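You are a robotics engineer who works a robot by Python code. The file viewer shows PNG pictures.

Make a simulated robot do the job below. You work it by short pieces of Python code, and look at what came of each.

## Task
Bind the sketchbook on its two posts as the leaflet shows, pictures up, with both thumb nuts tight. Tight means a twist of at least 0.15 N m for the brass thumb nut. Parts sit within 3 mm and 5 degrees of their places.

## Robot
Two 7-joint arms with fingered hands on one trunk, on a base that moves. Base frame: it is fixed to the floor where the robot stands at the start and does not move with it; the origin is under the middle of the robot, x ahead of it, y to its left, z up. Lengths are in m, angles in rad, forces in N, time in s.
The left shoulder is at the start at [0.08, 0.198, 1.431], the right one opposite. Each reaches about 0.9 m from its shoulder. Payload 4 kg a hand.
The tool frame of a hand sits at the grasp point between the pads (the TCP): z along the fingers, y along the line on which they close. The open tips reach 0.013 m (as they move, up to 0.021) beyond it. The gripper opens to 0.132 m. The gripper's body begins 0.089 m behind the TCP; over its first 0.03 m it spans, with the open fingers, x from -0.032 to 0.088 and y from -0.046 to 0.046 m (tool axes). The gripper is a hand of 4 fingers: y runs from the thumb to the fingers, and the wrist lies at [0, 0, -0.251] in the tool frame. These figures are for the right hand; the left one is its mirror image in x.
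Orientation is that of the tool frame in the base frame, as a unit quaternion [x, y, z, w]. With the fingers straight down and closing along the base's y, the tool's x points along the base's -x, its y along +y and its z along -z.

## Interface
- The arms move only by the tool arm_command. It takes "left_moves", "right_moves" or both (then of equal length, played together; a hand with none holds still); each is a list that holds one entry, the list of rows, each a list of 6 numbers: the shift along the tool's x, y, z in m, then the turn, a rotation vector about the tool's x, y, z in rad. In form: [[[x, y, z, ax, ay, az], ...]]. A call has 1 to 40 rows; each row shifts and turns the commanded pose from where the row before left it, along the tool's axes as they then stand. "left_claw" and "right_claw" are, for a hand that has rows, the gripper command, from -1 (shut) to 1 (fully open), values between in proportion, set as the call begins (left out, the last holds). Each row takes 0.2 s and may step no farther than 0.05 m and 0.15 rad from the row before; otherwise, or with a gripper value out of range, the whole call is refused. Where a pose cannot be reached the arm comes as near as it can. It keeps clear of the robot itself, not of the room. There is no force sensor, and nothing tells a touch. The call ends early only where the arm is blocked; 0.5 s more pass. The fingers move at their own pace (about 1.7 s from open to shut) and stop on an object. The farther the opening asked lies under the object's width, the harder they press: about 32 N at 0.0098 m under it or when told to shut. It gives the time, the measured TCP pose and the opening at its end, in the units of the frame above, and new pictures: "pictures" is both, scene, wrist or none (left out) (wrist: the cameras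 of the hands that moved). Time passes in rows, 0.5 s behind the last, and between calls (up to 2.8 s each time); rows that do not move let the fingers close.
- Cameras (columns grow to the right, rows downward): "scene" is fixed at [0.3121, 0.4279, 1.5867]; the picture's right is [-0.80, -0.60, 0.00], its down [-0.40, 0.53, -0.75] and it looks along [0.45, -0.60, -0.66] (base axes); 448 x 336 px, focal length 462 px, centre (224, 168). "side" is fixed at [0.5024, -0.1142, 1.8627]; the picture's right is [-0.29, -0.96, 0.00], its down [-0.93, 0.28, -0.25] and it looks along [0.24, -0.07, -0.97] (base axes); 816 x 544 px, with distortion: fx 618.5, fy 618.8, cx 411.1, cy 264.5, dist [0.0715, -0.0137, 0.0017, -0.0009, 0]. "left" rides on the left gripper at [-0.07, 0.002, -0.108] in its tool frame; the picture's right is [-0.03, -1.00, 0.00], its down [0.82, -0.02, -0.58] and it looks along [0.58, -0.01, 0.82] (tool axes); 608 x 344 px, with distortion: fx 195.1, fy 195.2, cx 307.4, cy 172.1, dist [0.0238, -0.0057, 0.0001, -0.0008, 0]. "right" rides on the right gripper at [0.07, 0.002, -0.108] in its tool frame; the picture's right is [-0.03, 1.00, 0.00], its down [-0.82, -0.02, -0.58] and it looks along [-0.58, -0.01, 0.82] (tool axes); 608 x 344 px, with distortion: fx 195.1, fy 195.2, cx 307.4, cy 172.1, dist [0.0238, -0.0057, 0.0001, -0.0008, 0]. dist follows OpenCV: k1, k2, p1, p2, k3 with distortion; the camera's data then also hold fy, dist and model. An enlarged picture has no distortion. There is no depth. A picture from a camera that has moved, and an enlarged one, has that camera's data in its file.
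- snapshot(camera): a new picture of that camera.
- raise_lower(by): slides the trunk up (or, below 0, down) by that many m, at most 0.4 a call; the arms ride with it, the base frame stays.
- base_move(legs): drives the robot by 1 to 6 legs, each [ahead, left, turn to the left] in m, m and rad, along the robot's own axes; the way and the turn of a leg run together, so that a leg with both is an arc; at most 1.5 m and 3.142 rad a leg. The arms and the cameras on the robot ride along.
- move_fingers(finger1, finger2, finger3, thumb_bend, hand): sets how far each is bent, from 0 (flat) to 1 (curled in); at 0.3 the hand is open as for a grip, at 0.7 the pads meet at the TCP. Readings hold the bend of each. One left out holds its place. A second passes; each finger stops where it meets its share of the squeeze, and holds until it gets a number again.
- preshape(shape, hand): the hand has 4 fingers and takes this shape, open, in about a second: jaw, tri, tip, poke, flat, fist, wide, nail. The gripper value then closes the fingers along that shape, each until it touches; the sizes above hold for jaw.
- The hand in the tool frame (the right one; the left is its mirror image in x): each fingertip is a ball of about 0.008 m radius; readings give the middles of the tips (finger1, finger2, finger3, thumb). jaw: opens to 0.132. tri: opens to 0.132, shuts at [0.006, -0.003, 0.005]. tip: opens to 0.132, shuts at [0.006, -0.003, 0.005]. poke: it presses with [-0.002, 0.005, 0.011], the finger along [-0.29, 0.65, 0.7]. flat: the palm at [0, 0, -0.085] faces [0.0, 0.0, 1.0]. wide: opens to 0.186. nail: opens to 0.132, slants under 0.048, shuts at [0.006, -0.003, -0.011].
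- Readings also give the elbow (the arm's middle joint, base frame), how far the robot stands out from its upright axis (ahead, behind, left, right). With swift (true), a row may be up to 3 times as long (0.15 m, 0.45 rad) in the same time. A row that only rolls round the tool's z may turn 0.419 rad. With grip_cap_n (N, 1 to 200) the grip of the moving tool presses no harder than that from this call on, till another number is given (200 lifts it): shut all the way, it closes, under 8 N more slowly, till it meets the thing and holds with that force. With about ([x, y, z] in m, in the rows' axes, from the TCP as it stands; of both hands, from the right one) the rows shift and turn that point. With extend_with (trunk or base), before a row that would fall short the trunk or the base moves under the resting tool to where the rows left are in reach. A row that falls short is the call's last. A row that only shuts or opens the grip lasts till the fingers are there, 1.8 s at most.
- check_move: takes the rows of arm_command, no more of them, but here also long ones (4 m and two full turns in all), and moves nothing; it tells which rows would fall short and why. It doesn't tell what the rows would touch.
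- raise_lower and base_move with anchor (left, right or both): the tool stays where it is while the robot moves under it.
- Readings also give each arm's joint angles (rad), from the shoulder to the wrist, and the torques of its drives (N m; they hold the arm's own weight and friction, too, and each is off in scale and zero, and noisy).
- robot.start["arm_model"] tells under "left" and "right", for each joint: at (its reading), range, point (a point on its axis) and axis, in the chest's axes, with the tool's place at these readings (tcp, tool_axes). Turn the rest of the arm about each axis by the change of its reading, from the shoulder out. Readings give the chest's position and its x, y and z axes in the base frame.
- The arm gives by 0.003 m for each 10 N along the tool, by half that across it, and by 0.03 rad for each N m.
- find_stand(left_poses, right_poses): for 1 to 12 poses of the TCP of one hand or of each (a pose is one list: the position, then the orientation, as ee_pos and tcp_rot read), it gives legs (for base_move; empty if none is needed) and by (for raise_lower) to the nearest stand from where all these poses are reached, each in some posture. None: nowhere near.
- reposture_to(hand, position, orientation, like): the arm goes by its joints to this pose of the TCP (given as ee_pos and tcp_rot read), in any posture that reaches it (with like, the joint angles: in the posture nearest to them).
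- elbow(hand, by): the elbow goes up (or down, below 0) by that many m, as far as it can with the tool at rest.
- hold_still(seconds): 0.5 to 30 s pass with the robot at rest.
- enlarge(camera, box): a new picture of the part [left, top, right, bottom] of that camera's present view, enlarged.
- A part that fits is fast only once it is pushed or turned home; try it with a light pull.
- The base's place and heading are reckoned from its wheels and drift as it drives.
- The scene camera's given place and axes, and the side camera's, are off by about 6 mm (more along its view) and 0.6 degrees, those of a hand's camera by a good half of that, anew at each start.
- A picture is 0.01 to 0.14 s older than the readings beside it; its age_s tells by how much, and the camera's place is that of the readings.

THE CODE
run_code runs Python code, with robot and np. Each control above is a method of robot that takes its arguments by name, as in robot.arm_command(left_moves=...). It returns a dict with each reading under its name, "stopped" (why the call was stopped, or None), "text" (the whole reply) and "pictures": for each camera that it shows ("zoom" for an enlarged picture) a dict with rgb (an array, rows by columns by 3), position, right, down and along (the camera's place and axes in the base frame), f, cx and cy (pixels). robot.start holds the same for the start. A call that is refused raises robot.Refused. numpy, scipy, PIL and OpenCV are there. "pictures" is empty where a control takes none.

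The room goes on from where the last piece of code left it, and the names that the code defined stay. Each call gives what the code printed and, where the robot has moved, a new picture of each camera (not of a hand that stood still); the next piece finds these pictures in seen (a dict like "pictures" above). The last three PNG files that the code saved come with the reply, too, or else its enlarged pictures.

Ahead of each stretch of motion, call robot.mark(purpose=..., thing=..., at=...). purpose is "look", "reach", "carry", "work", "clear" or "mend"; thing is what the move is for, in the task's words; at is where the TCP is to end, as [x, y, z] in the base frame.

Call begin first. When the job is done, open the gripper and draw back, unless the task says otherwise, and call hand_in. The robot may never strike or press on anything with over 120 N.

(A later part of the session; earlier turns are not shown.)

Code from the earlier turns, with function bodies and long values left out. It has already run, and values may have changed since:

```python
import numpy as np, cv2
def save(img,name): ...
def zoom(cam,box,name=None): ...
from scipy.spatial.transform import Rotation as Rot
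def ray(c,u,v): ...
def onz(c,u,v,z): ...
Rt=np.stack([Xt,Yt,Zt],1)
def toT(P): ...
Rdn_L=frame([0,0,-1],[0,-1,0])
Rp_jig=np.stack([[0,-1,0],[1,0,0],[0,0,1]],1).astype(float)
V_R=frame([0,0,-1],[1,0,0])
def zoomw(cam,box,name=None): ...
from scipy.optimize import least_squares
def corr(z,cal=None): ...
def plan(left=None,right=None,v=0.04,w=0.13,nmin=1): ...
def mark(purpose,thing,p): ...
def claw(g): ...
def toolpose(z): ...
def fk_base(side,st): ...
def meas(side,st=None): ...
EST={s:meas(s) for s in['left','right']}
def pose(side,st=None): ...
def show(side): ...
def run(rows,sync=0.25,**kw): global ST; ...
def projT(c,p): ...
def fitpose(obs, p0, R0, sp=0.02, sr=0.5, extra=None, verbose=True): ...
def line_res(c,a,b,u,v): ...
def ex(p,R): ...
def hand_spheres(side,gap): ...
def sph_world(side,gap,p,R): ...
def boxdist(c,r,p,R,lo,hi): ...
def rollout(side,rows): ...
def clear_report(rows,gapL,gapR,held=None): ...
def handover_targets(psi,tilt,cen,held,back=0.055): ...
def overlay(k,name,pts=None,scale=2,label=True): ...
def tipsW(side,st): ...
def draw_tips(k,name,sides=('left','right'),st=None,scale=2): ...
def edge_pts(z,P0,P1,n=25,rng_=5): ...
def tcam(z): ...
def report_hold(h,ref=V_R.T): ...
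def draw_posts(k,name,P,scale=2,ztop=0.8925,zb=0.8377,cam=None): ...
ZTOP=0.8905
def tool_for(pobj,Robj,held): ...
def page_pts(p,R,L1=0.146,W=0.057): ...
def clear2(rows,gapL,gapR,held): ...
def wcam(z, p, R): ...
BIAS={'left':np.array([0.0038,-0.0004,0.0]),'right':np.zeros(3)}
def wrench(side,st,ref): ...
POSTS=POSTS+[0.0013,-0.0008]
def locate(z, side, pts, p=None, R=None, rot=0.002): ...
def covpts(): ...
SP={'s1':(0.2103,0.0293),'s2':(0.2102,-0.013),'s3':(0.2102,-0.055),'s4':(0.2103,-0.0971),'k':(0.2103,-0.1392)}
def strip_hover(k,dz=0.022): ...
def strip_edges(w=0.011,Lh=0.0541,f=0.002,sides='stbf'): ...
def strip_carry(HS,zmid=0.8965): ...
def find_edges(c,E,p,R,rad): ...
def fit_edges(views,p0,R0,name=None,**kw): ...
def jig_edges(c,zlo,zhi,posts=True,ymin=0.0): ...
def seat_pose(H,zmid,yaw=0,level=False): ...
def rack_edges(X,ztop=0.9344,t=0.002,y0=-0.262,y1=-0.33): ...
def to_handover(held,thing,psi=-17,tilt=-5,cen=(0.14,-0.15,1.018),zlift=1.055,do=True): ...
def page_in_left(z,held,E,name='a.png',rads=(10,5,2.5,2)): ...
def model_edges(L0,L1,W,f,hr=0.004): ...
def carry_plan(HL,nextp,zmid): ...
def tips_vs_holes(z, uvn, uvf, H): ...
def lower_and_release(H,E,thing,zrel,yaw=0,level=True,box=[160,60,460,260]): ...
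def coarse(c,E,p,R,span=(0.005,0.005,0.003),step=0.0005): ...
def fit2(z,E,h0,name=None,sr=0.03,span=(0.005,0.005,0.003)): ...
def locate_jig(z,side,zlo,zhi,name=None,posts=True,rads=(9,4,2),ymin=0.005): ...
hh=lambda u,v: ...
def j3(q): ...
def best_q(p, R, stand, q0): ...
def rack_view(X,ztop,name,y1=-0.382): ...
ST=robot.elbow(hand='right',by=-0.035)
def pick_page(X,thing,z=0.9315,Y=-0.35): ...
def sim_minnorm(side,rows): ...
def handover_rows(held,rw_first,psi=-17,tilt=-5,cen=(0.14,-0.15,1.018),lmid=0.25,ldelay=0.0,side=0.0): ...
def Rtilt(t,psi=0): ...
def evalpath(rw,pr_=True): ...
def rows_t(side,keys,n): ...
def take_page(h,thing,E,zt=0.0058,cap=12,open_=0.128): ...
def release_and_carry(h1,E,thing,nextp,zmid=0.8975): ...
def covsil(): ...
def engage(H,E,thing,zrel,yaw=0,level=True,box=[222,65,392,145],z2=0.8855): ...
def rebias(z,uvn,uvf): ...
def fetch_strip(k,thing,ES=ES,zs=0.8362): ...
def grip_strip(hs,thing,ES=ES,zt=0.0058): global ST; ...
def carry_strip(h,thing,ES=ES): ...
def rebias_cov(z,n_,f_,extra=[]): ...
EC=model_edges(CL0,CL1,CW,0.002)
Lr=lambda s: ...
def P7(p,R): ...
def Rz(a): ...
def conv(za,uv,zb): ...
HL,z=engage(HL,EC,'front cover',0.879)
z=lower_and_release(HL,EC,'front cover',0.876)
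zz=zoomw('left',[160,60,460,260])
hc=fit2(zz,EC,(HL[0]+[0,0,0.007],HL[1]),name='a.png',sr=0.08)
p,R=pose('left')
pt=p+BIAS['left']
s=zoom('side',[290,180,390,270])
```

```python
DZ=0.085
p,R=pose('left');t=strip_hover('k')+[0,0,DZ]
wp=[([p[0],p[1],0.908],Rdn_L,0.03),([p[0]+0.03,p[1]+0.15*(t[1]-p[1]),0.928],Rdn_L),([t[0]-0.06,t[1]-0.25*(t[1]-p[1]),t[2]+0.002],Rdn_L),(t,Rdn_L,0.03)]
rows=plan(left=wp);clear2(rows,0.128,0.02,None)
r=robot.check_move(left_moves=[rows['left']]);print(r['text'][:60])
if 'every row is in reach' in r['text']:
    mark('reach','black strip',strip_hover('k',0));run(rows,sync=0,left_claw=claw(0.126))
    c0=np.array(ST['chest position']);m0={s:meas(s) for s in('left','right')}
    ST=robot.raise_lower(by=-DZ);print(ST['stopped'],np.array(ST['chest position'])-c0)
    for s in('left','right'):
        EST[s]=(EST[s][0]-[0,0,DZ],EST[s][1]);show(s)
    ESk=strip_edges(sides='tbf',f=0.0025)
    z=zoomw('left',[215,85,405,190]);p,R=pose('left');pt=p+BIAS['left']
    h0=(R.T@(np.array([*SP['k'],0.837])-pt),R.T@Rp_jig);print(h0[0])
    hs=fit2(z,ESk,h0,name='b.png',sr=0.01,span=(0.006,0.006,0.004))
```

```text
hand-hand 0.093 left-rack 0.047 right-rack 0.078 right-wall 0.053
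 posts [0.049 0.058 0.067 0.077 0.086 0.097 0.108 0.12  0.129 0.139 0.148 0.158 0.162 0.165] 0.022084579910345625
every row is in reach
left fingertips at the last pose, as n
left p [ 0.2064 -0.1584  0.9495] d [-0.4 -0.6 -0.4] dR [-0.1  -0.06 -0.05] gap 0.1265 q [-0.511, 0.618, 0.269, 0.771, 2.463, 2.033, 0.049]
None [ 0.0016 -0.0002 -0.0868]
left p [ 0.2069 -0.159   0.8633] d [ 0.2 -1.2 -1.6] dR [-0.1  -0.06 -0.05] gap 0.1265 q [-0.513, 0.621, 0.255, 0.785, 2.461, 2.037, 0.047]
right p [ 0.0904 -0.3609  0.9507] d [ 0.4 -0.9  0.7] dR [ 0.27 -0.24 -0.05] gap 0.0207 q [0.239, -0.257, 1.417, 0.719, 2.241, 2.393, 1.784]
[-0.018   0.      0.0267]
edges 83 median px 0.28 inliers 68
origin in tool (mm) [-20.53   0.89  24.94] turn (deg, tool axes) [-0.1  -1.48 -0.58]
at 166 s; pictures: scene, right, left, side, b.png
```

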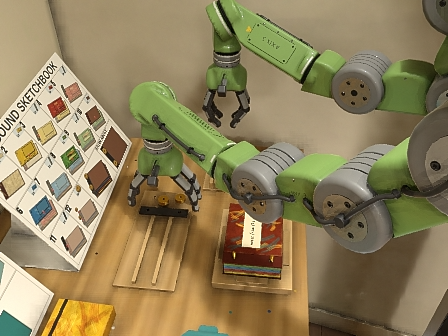

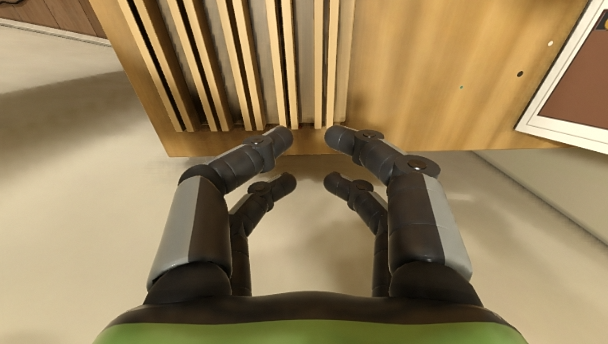

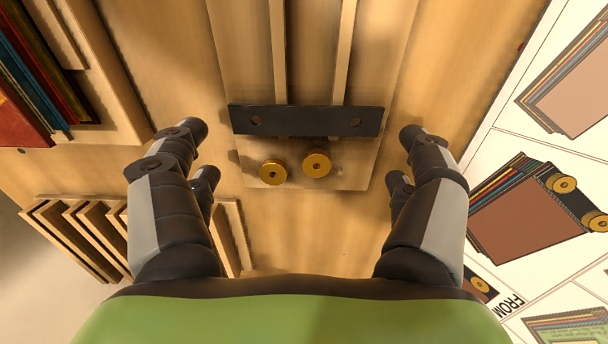

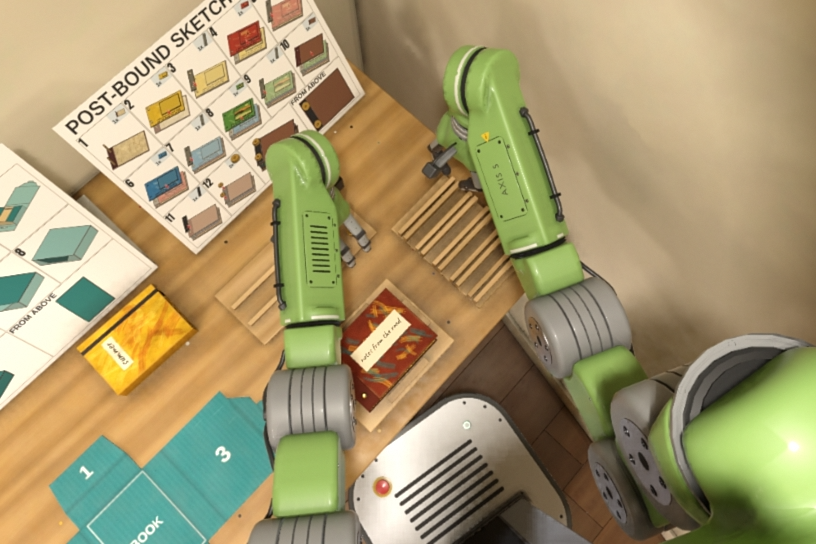

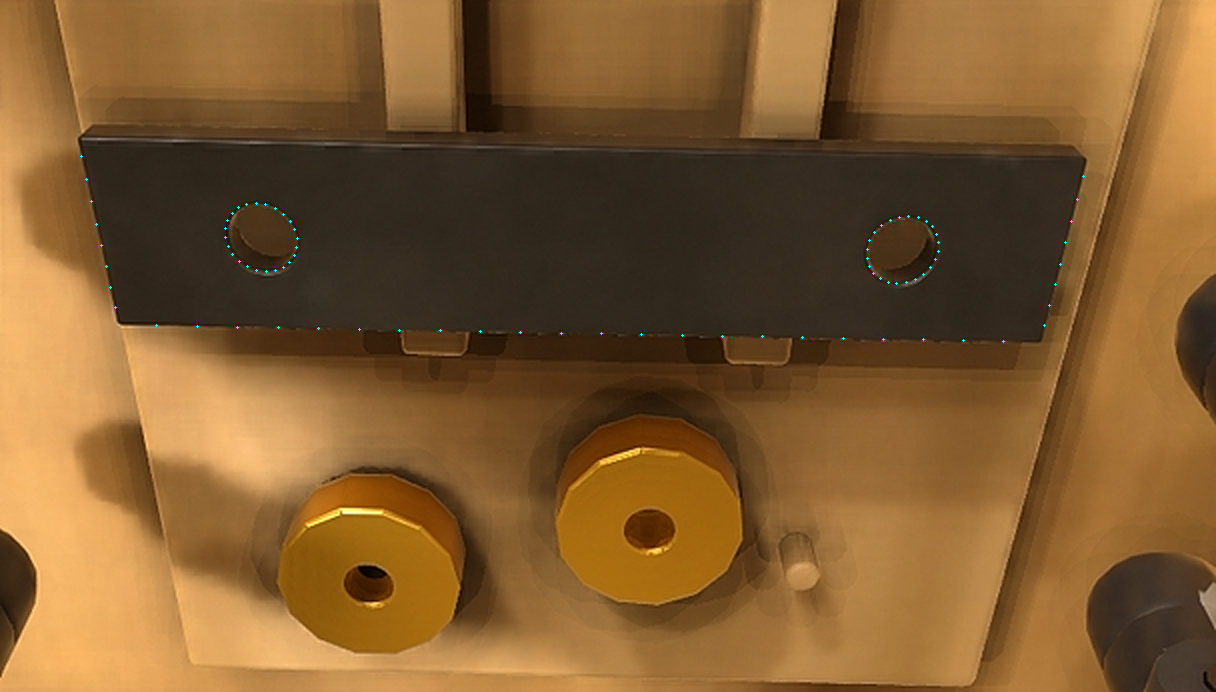

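```python
zN=zoomw('left',[250,138,350,194]);save(cv2.resize(zN['rgb'],None,fx=2,fy=2,interpolation=cv2.INTER_CUBIC),'a.png');zN['pose']=pose('left');zN['hs']=hs
```

```text
at 166 s; pictures: a.png
```

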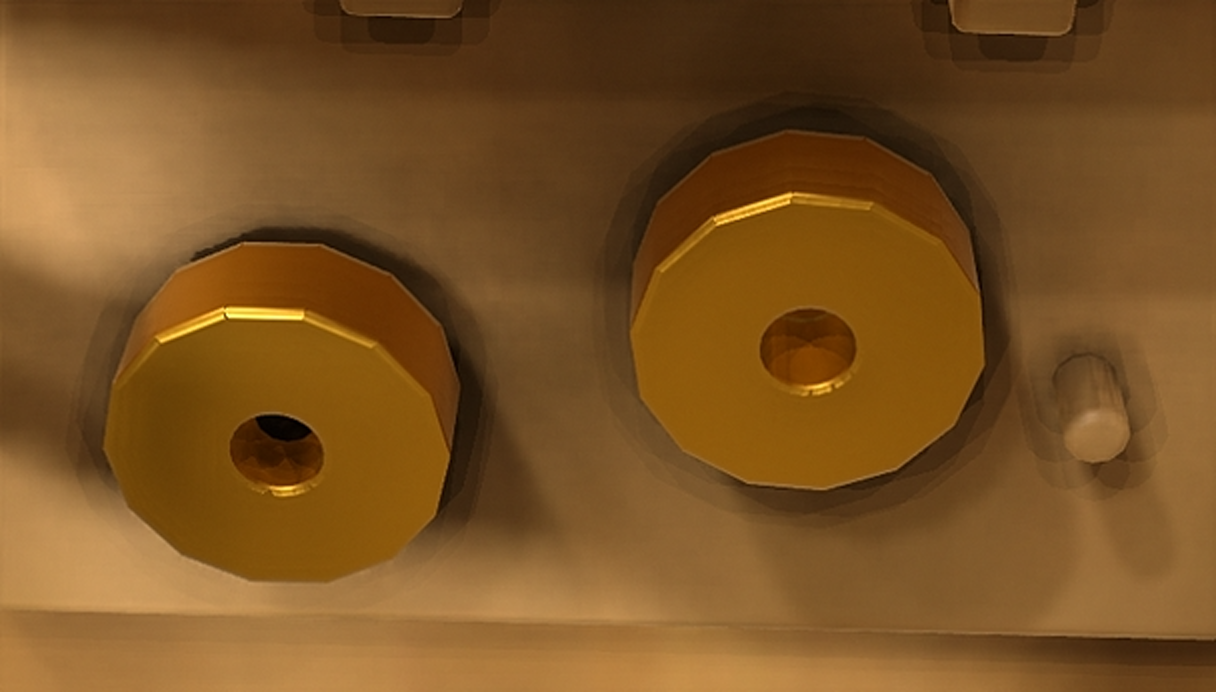

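```python
h=grip_strip(hs,'black strip',ES=ESk,zt=0.0062)
```

```text
left p [ 0.2042 -0.1566  0.8448] d [-1.7 -1.3 -1.3] dR [-0.1  -0.06 -0.05] gap 0.1183 q [-0.508, 0.634, 0.209, 0.768, 2.501, 1.962, 0.084]
[[-0.0179, 0.0602, 0.0064], [0.018, 0.0669, 0.0049], [0.0173, -0.0677, 0.0049], [-0.0185, -0.0617, 0.0058]] 0.1076
edges 69 median px 0.27 inliers 62
origin in tool (mm) [-17.28   0.98   4.71] turn (deg, tool axes) [-0.44 -2.65 -0.59]
at 168 s; pictures: scene, left, side, c.png
```

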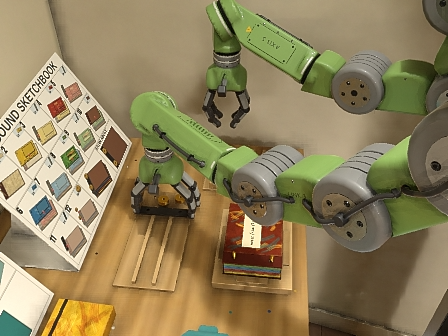

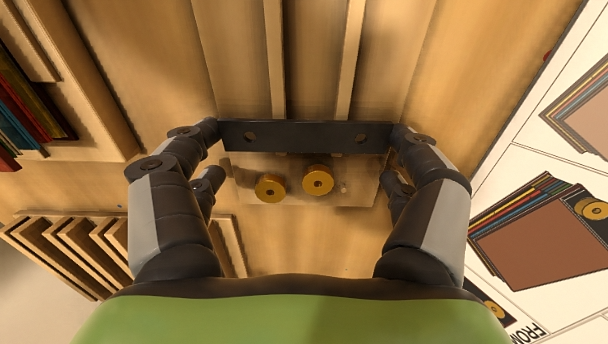

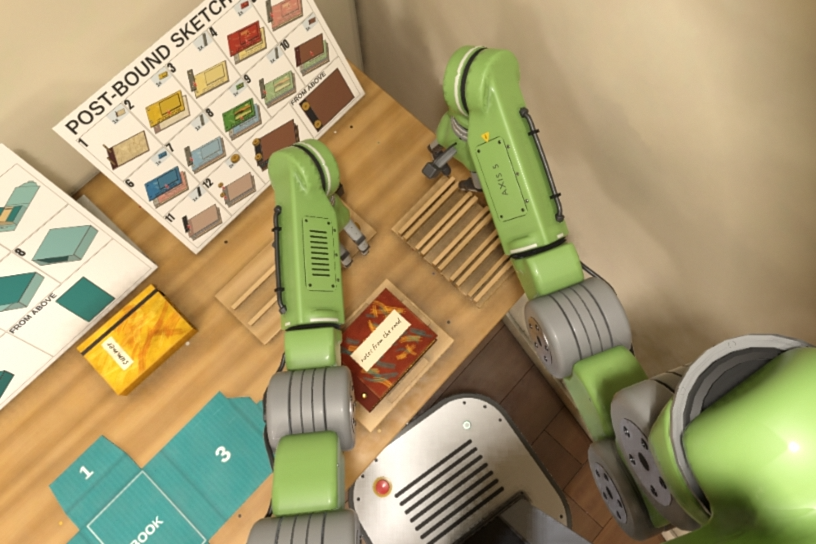

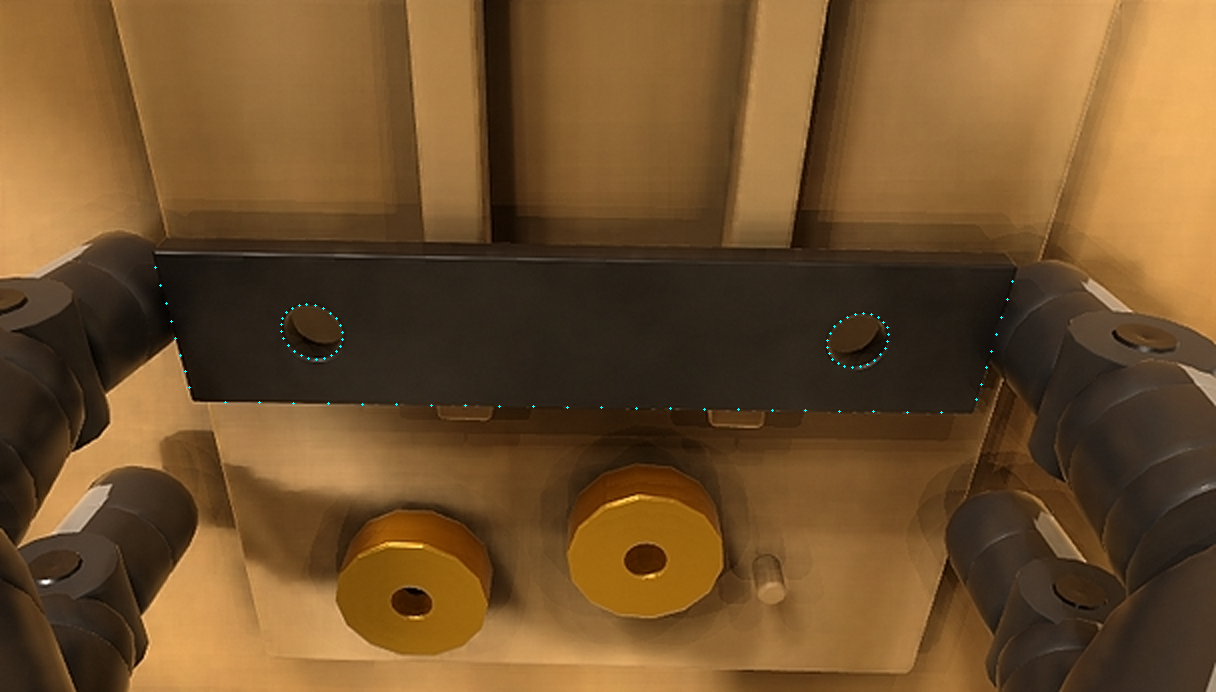

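```python
zN2=zoomw('left',[245,150,345,206]);zN2['pose']=pose('left');zN2['hs']=h
p,R=pose('left');wp=[(p+[0,0,0.012],Rdn_L,0.008)]+strip_carry(h,0.8975)
r=robot.check_move(left_moves=[plan(left=wp)['left']]);print(r['text'][:400])
if 'every row is in reach' in r['text']:
    HS,z=carry_strip(h,'black strip',ES=ESk)
    save(cv2.resize(z['rgb'],None,fx=2,fy=2,interpolation=cv2.INTER_CUBIC),'a.png')
```

```text
every row is in reach
left fingertips at the last pose, as now bent (base frame): [[0.541, -0.07, 0.896], [0.553, -0.105, 0.897], [0.669, -0.039, 0.897], [0.647, -0.01, 0.896]]
hand-hand 0.092 left-rack 0.049 right-rack -0.007 right-wall 0.053
 posts [0.085 0.072 0.061 0.052 0.042 0.033 0.024 0.017 0.012 0.019 0.02  0.022 0.023 0.022] 0.012435800860163231
left p [-0.0018 -0.0167  0.903 ] d [-0.2  1.8 -0.4] dR [-0.1  -0.06  0.13] gap 0.1075 q [-0.618, -0.513, 0.932, 1.595, 1.995, 2.698, -0.321]
[[-0.0179, 0.0602, 0.0064], [0.018, 0.0669, 0.0049], [0.0173, -0.0677, 0.0049], [-0.0185, -0.0617, 0.0058]]
edges 70 median px 0.35 inliers 56
origin in tool (mm) [-17.31   1.17   4.51] turn (deg, tool axes) [ 0.04 -2.51 -0.74]
cover corners expected [array([208., 167.]), array([992., 184.])]
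at 171 s; pictures: scene, left, side, b.png, a.png
```

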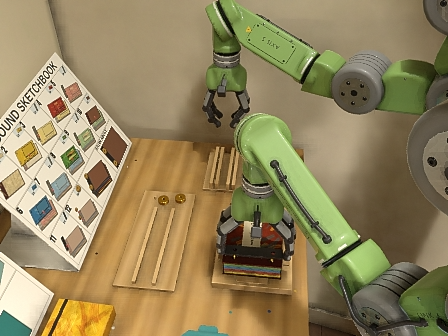

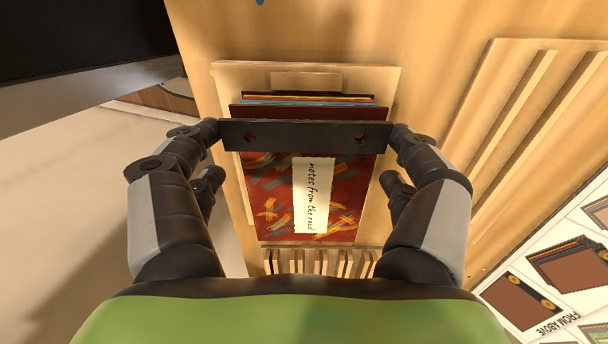

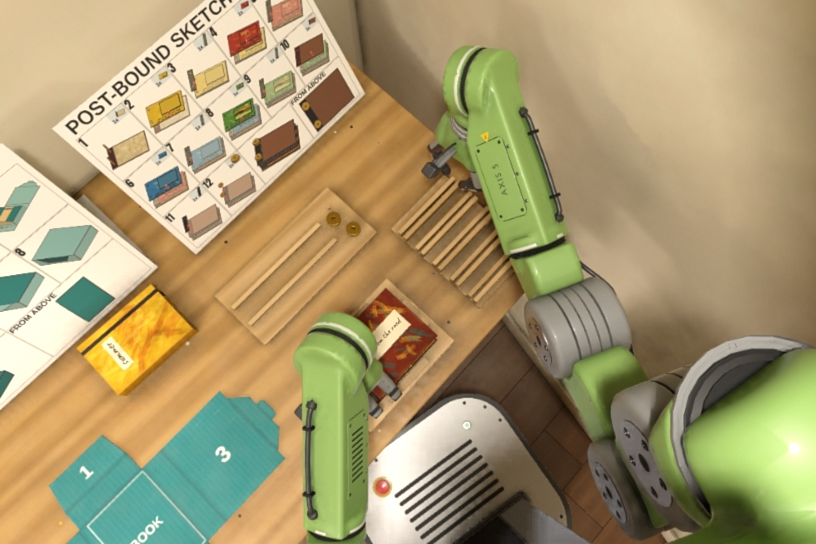

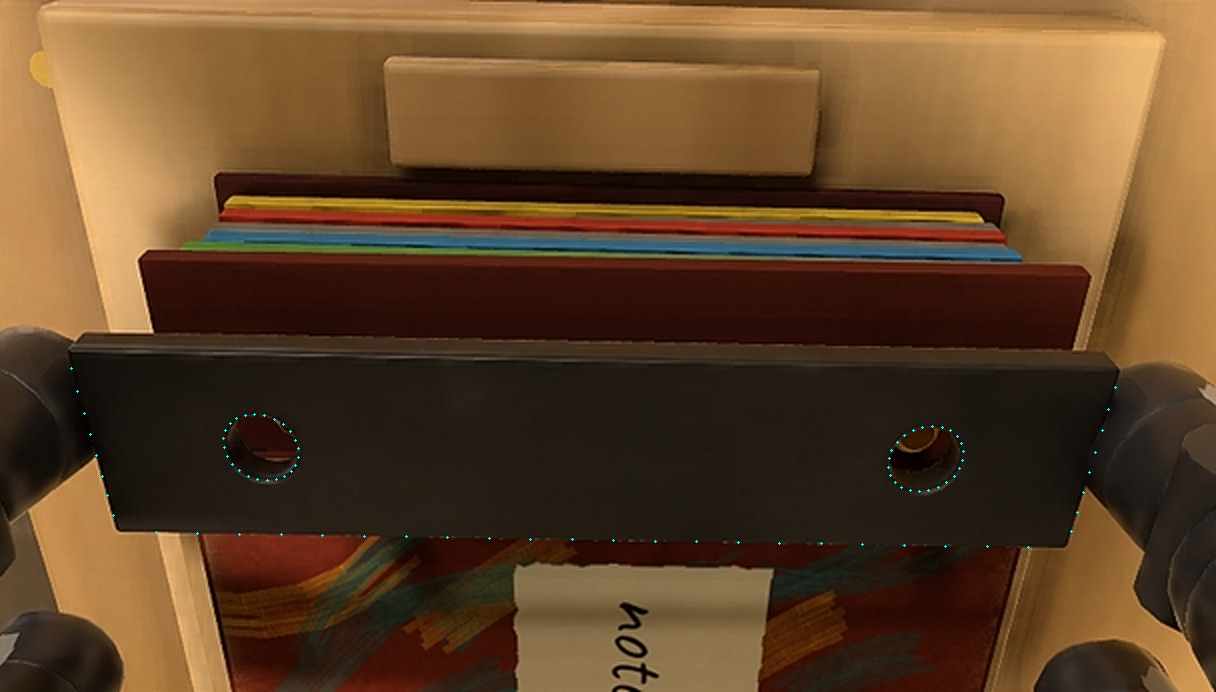

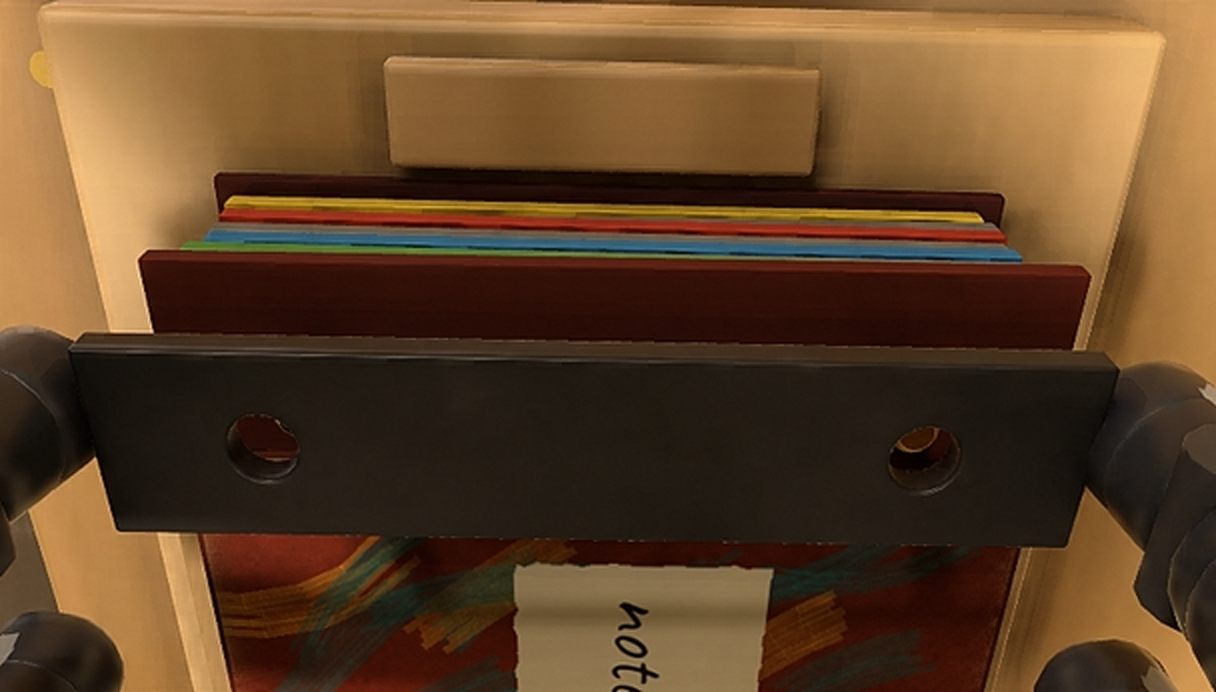

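```python
x=rebias_cov(z,(215,172),(1004,193),[(0,(917,437))])
zn=zoomw('left',[217,115,285,160]);zf=zoomw('left',[327,115,395,160])
p,R=pose('left')
def circ(img,c,P,rr,R_=np.eye(3),col=(0,255,255),n=24,s=2):
    a=np.linspace(0,2*np.pi,n,endpoint=False)
    for u in (projT(c,np.array(P)+np.stack([rr*np.cos(a),rr*np.sin(a),0*a],1)@R_.T)+0.5)*s-0.5: cv2.circle(img,(int(round(u[0])),int(round(u[1]))),1,col,-1)
def big(zz,g=0.7): return np.clip(255*(cv2.resize(zz['rgb'],None,fx=2,fy=2,interpolation=cv2.INTER_CUBIC)/255.)**g,0,255).astype(np.uint8)
for zz,nm in((zn,'a.png'),(zf,'b.png')):
    img=big(zz);c=wcam(zz,p+BIAS['left'],R)
    for q in POSTS: circ(img,c,np.r_[q,ZTOP],0.002)
    for y in(0.036,-0.036): circ(img,tcam(zz),HS[0]+HS[1]@[0,y,0.0025],0.004,HS[1],(255,0,255))
    save(img,nm)
```

```text
res [-0.7  1.6 -1.2  0.   1.5 -1.3] shift mm [ 2.5   1.39 -2.82] turn [-0.02  0.03  0.03]
at 171 s; pictures: a.png, b.png
```

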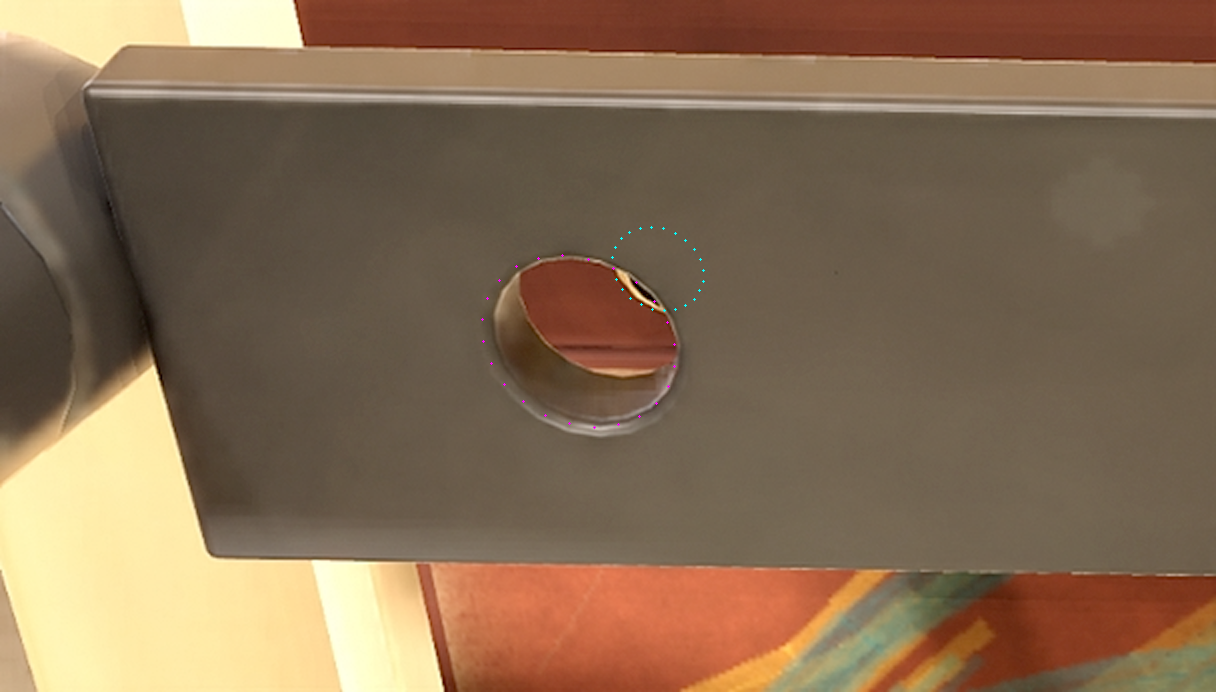

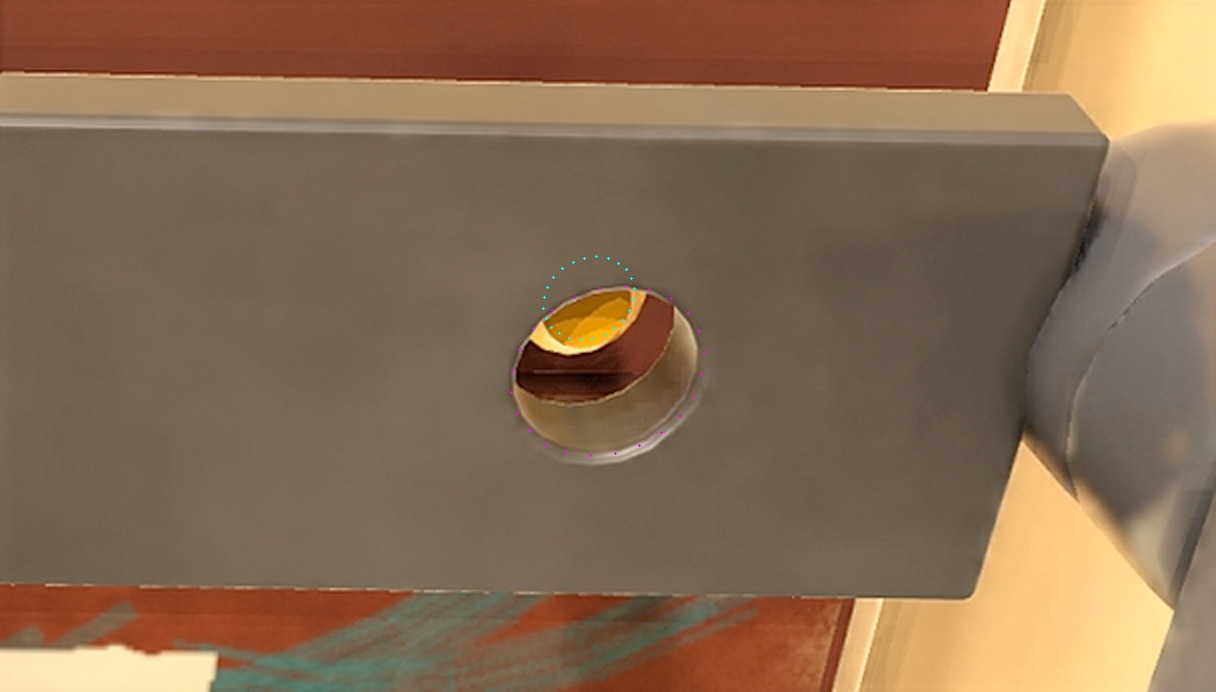

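```python
un=conv(zn,hh(669,263),z);uf=conv(zf,hh(587,305),z)
hn=conv(zn,hh(585,346),z);hf=conv(zf,hh(606,376),z)
tips_vs_holes(z,hn,hf,HS);tips_vs_holes(z,un,uf,HS)
def pair_in_tool(z,uvn,uvf):
    c=tcam(z);o,a=ray(c,*uvn);_,b=ray(c,*uvf);o=toT(o);a=Rt.T@a;b=Rt.T@b
    best=min(((abs(np.linalg.norm((o+a*(zz-o[2])/a[2])-(o+b*(zz-o[2])/b[2]))-0.072),zz) for zz in np.arange(-0.05,0.06,0.0001)))[1]
    return o+a*(best-o[2])/a[2],o+b*(best-o[2])/b[2]
A_,B_=pair_in_tool(z,hn,hf);HS=((A_+B_)/2-HS[1]@[0,0,0.0025],HS[1]);report_hold(HS)
rebias(z,un,uf);tips_vs_holes(z,un,uf,HS)
p,R=pose('left');t=seat_pose(HS,0.8945,0,False);print((t[0]-p)*1000,np.degrees(Rot.from_matrix(t[1]@R.T).as_rotvec()))
```

```text
tops in object frame (eL,eW,n) mm [  0.3 -35.9   2.2] [ 0.4 36.1  2.1]
tops in object frame (eL,eW,n) mm [  1.2 -34.5  -7.3] [ 1.9 37.5 -7.3]
origin in tool (mm) [-16.96   1.04   4.9 ] turn (deg, tool axes) [ 0.04 -2.51 -0.74]
res [-0.   1.2  0.  -1.2] shift mm [ 2.28  1.84 -0.86] turn [-0.    0.01  0.02]
tops in object frame (eL,eW,n) mm [  0.8 -34.6  -6.9] [ 1.5 37.4 -7. ]
[ 1.2872 -0.9379 -3.1369] [-0.      0.     -0.1542]
at 171 s; pictures: none, as the robot has not moved
```

```python
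HS0=HS
_,z=engage(HS,ESk,'black strip',0.885,level=False,box=[205,70,410,170],z2=0.8865)
```

```text
left p [ 0.0007 -0.0185  0.8913] d [ 1.  1. -1.] dR [-0.1  -0.06 -0.23] gap 0.1075 q [-0.616, -0.485, 0.881, 1.59, 2.061, 2.62, -0.265]
force [ 2.0746 -2.9978 -3.0188]
edges 79 median px 0.31 inliers 69
origin in tool (mm) [-17.16   1.26   4.6 ] turn (deg, tool axes) [ 0.16 -3.27 -0.76]
at 173 s; pictures: scene, left, side, a.png
```

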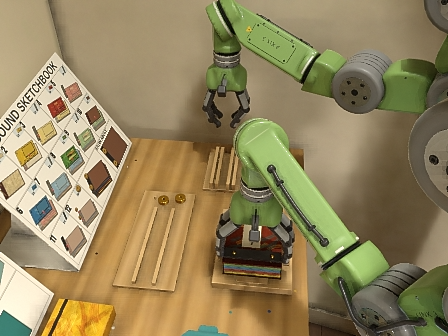

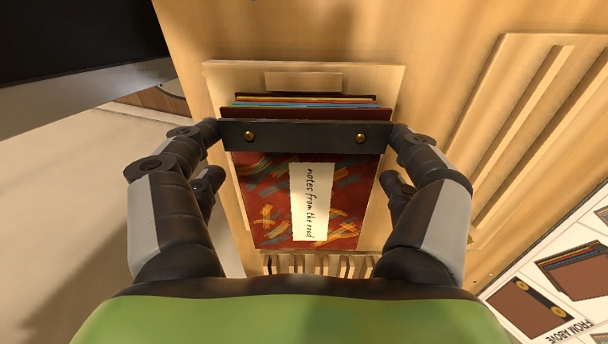

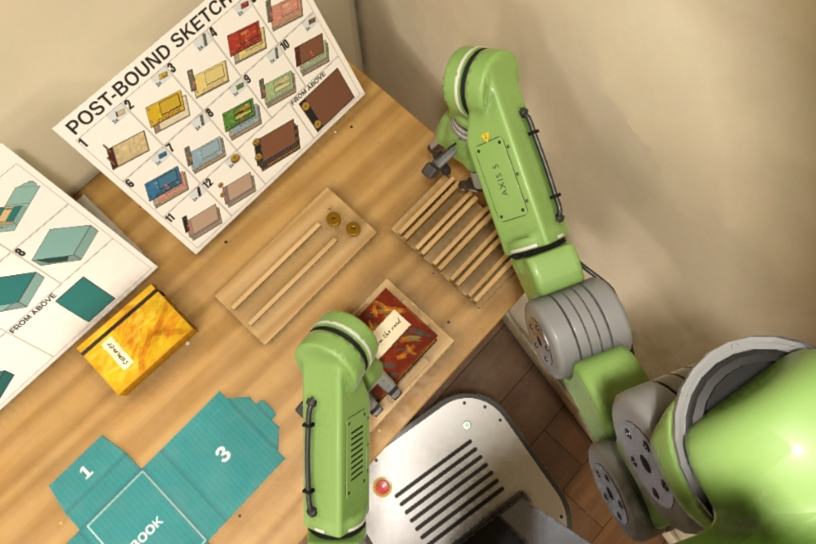

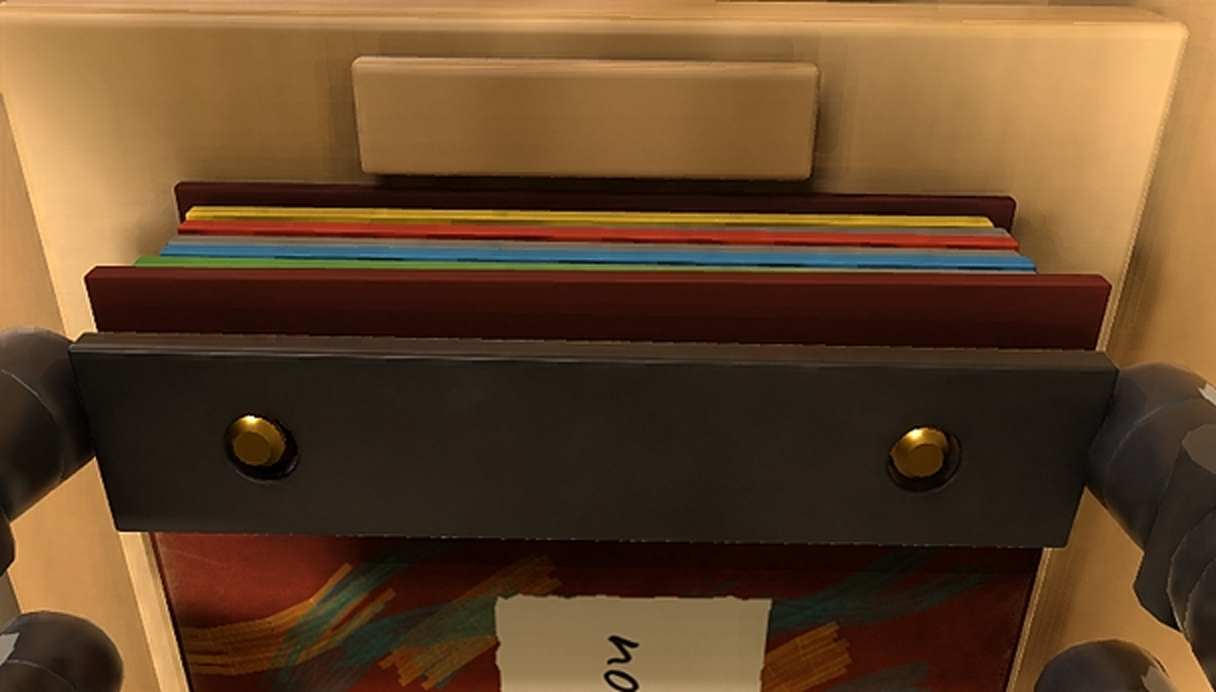

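```python
tips_vs_holes(z,hh(252,447),hh(923,460),HS);rebias(z,hh(252,447),hh(923,460))
mark('clear','black strip',pose('left')[0])
run({'left':[[0.]*6]},sync=0,left_claw=claw(0.122))
z=zoomw('left',[205,70,410,170]);save(big(z,0.85),'a.png')
hk=fit2(z,ESk,(HS[0]+[0,0,0.009],V_R.T),sr=0.05)
p,R=pose('left');print(p+BIAS['left']+R@hk[0])
s=zoom('scene',[218,228,302,291]);save(cv2.resize(s['rgb'],None,fx=2,fy=2,interpolation=cv2.INTER_CUBIC),'c.png')
```

```text
tops in object frame (eL,eW,n) mm [ -1.  -36.7   4. ] [-0.8 35.3  3.9]
res [-0.   0.6  0.  -0.6] shift mm [ 2.98  1.19 -0.66] turn [-0.    0.01  0.01]
left p [ 0.0007 -0.0185  0.8912] d [ 1.   1.  -1.1] dR [-0.1  -0.06 -0.23] gap 0.1213 q [-0.616, -0.485, 0.881, 1.59, 2.061, 2.62, -0.265]
edges 72 median px 0.44 inliers 51
origin in tool (mm) [-18.12   1.1   11.96] turn (deg, tool axes) [ 0.63 -3.62 -1.45]
[ 0.0018 -0.0001  0.8796]
at 174 s; pictures: scene, left, side, a.png, c.png
```

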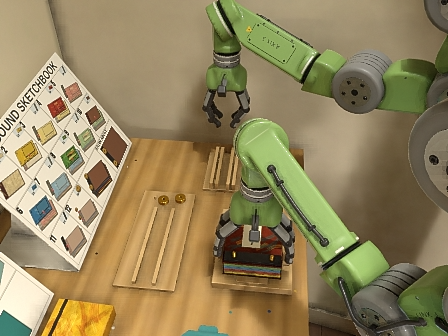

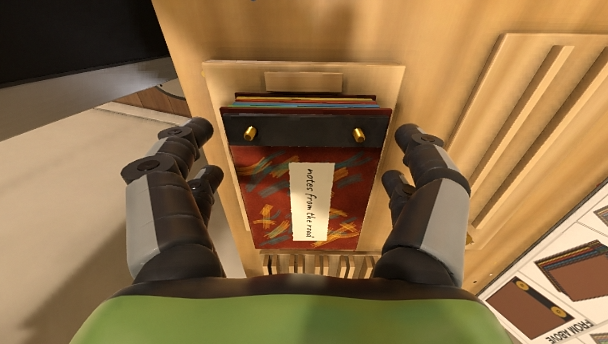

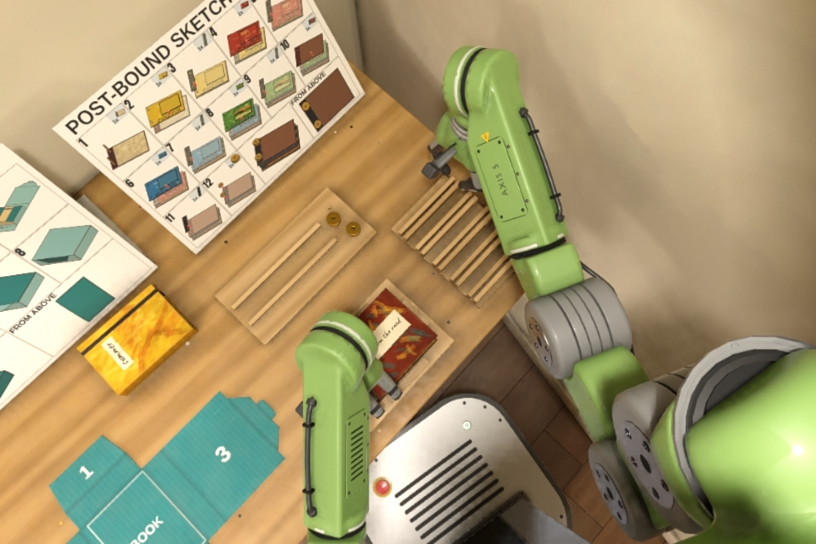

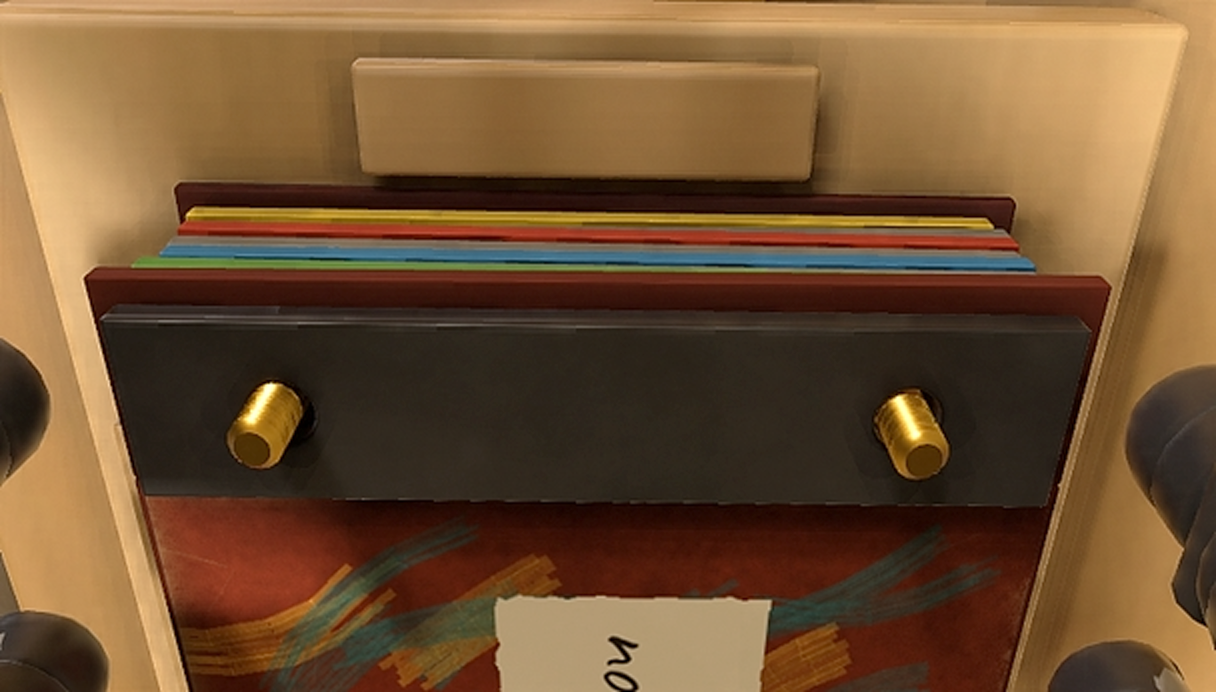

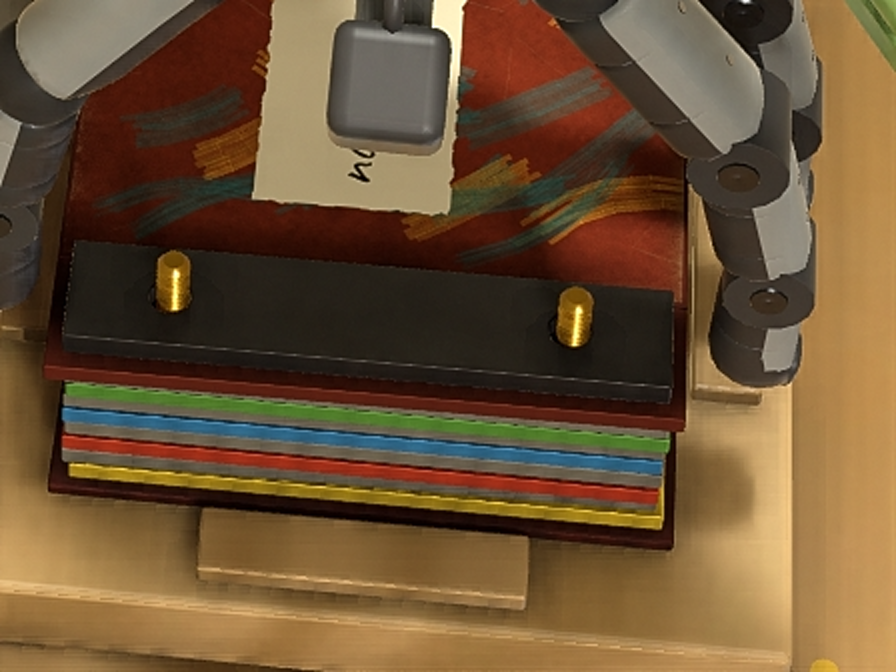

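```python
sN=zoom('side',[312,202,372,242]);save(big(sN,0.9),'a.png');print(sN['rgb'].shape,sN['f'])
print(ST['left_elbow'],toT(ST['left_elbow']))
```

```text
(542, 816, 3) 8384.1
[0.3226, 0.0336, 1.0518] [-0.1979  0.2004  1.0518]
at 174 s; pictures: a.png
```

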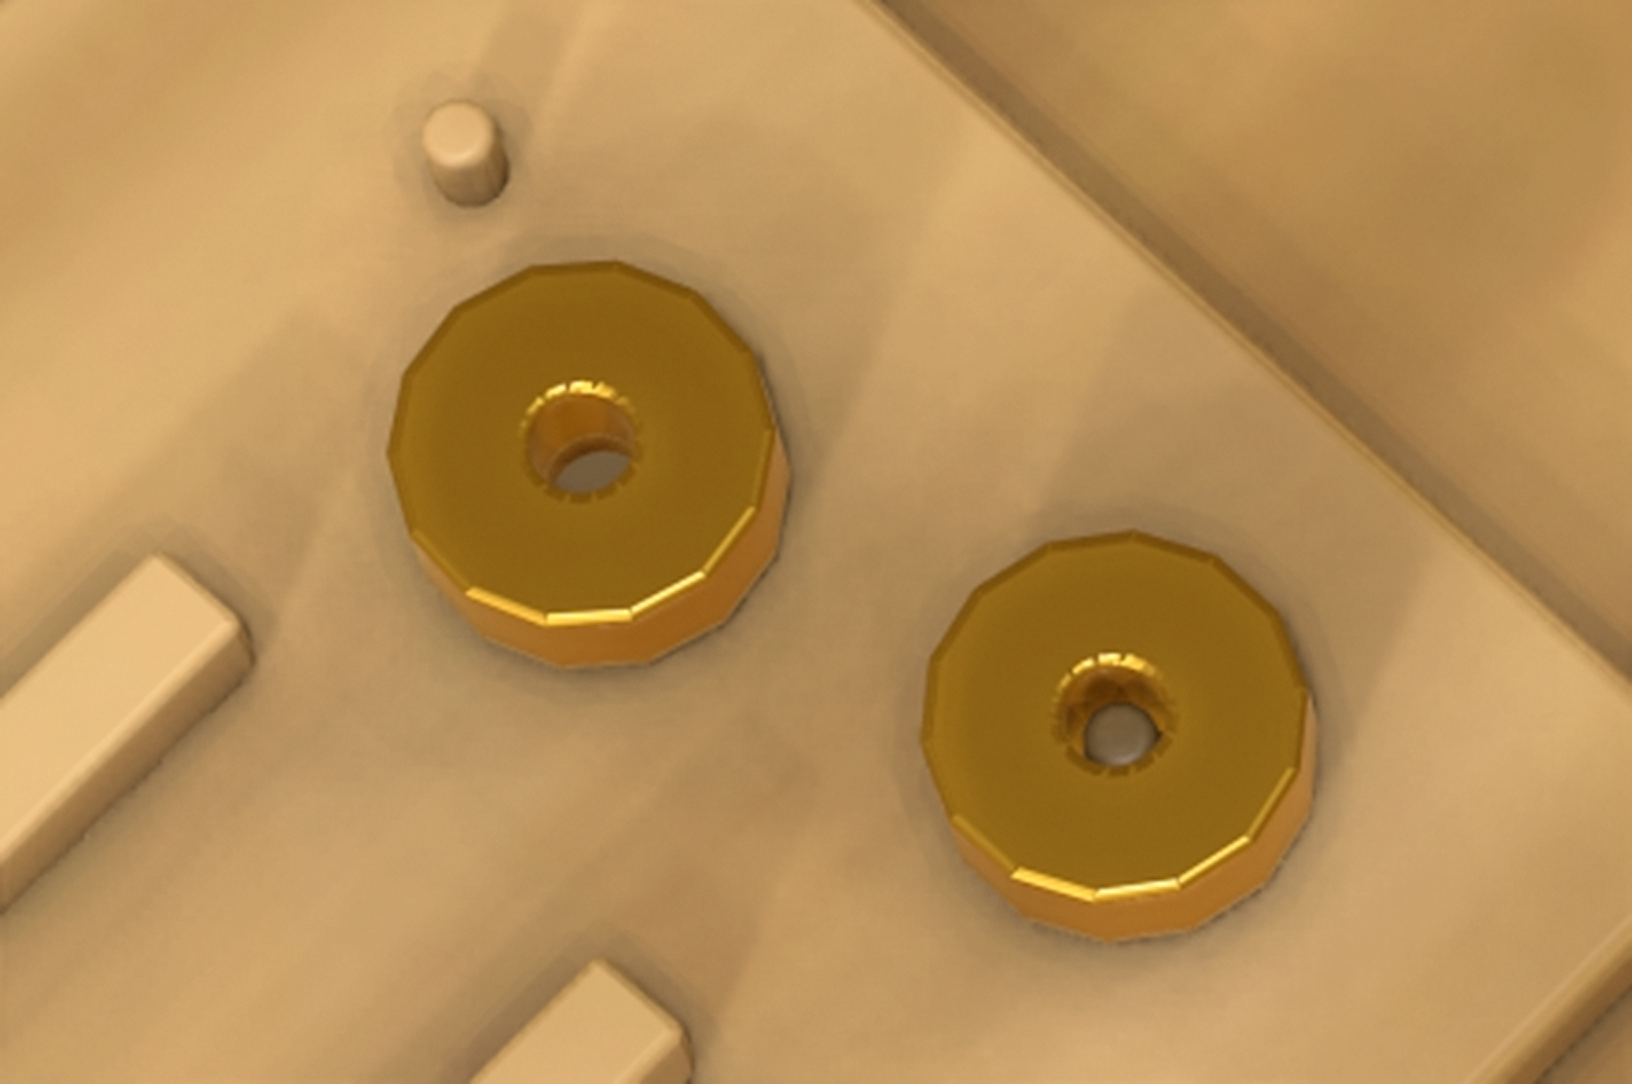

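```python
S1t=[(617,262),(531,266),(452,309),(402,377),(388,455),(410,535),(466,596),(547,625),(633,620),(708,580),(759,511),(775,431),(752,353),(696,291)];S1b=[(567,671),(651,665),(728,624),(779,557),(793,477),(486,640)]
S2t=[(1135,530),(1047,542),(976,591),(931,662),(921,742),(951,820),(1012,877),(1094,901),(1181,889),(1252,843),(1297,772),(1307,690),(1278,613),(1217,555)];S2b=[(1108,943),(1195,932),(1267,883),(1312,812),(1026,919)]
W1t=[(791,191),(875,200),(942,240),(980,299),(985,364),(956,425),(899,470),(824,489),(746,482),(679,448),(638,393),(630,329),(654,266),(712,215)];W1b=[(786,130),(864,138),(929,173),(712,152),(657,199)]
W2t=[(223,307),(305,309),(379,342),(429,394),(449,457),(435,517),(393,561),(327,583),(251,580),(181,554),(127,504),(104,444),(112,384),(155,334)];W2b=[(245,241),(322,242),(392,272),(441,325),(460,386),(178,268)]
def gon(c,r,ph): a=ph+np.arange(14)*2*np.pi/14;return np.array(c)+np.stack([r*np.cos(a),r*np.sin(a),0*a],1)
def nearest(cam,V,pts):
    U=projT(cam,V);o=[]
    for q in pts:
        q=np.array(hh(*q));o.append(U[np.linalg.norm(U-q,axis=1).argmin()]-q)
    return np.concatenate(o)
cs=corr(sN);pw=np.array([*SP['k'],0.837])-Rdn_L@zN['hs'][0];cw=wcam(zN,pw,Rdn_L)
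for nm,St,Sb,Wt,Wb,c0 in(('n1',S1t,S1b,W1t,W1b,(0.2182,-0.1789)),('n2',S2t,S2b,W2t,W2b,(0.1803,-0.1896))):
    for cam,t_,b_,lab in((cs,St,Sb,'side'),(cw,Wt,Wb,'wrist')):
        ctr=np.mean([toT(onz(cam,*hh(*q),0.8375)) for q in t_],0)
        best=min((least_squares(lambda x:np.r_[nearest(cam,gon([x[0],x[1],0.8375],x[2],x[3]),t_),nearest(cam,gon([x[0],x[1],0.8375-x[4]],x[2],x[3]),b_)],[*ctr[:2],0.0128,ph,0.01],x_scale=[.001,.001,.001,.1,.001]) for ph in(0,0.15,0.3)),key=lambda s:s.cost)
        print(nm,lab,best.x.round(5),'rms',np.sqrt(2*best.cost/len(best.fun)).round(2))
for nm,uv,zz_ in(('peg',(461,134),0.834),('rail1 corners',(160,552),0.8344),('',(240,620),0.8344),('rail2',(598,959),0.8344),('',(682,1030),0.8344)): print(nm,toT(onz(cs,*hh(*uv),zz_)))
```

```text
Traceback (most recent call last):
  File "code129", line 11, in <module>
    cs=corr(sN);pw=np.array([*SP['k'],0.837])-Rdn_L@zN['hs'][0];cw=wcam(zN,pw,Rdn_L)
  File "code18", line 41, in corr
    d=(cal or CAL)[z['cam']];R=np.stack([z['right'],z['down'],z['along']],1)
                   ~^^^^^^^
KeyError: 'cam'
at 174 s; pictures: none, as the robot has not moved
```

```python
sN['cam']='side'
cs=corr(sN);pw=np.array([*SP['k'],0.837])-Rdn_L@zN['hs'][0];cw=wcam(zN,pw,Rdn_L)
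for nm,St,Sb,Wt,Wb,c0 in(('n1',S1t,S1b,W1t,W1b,(0.2182,-0.1789)),('n2',S2t,S2b,W2t,W2b,(0.1803,-0.1896))):
    for cam,t_,b_,lab in((cs,St,Sb,'side'),(cw,Wt,Wb,'wrist')):
        ctr=np.mean([toT(onz(cam,*hh(*q),0.8375)) for q in t_],0)
        best=min((least_squares(lambda x:np.r_[nearest(cam,gon([x[0],x[1],0.8375],x[2],x[3]),t_),nearest(cam,gon([x[0],x[1],0.8375-x[4]],x[2],x[3]),b_)],[*ctr[:2],0.0128,ph,0.01],x_scale=[.001,.001,.001,.1,.001]) for ph in(0,0.15,0.3)),key=lambda s:s.cost)
        print(nm,lab,(best.x*1000).round(2),'rms',np.sqrt(2*best.cost/len(best.fun)).round(2))
for nm,uv,zz_ in(('peg',(461,134),0.834),('rail1 corners',(160,552),0.8344),('',(240,620),0.8344),('rail2',(598,959),0.8344),('',(682,1030),0.8344)): print(nm,toT(onz(cs,*hh(*uv),zz_)))
```

```text
n1 side [ 218.17 -179.14   12.48  377.86    9.45] rms 0.62
n1 wrist [ 220.1  -178.77   12.49  -81.15    8.77] rms 0.69
n2 side [ 180.31 -189.4    12.46    1.63    9.  ] rms 0.58
n2 wrist [ 182.47 -188.95   12.46   -4.09    8.89] rms 0.51
peg [ 0.2399 -0.1893  0.834 ]
rail1 corners [ 0.2338 -0.1559  0.8344]
 [ 0.2268 -0.1561  0.8344]
rail2 [ 0.1939 -0.1557  0.8344]
 [ 0.1866 -0.156   0.8344]
at 174 s; pictures: none, as the robot has not moved
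```

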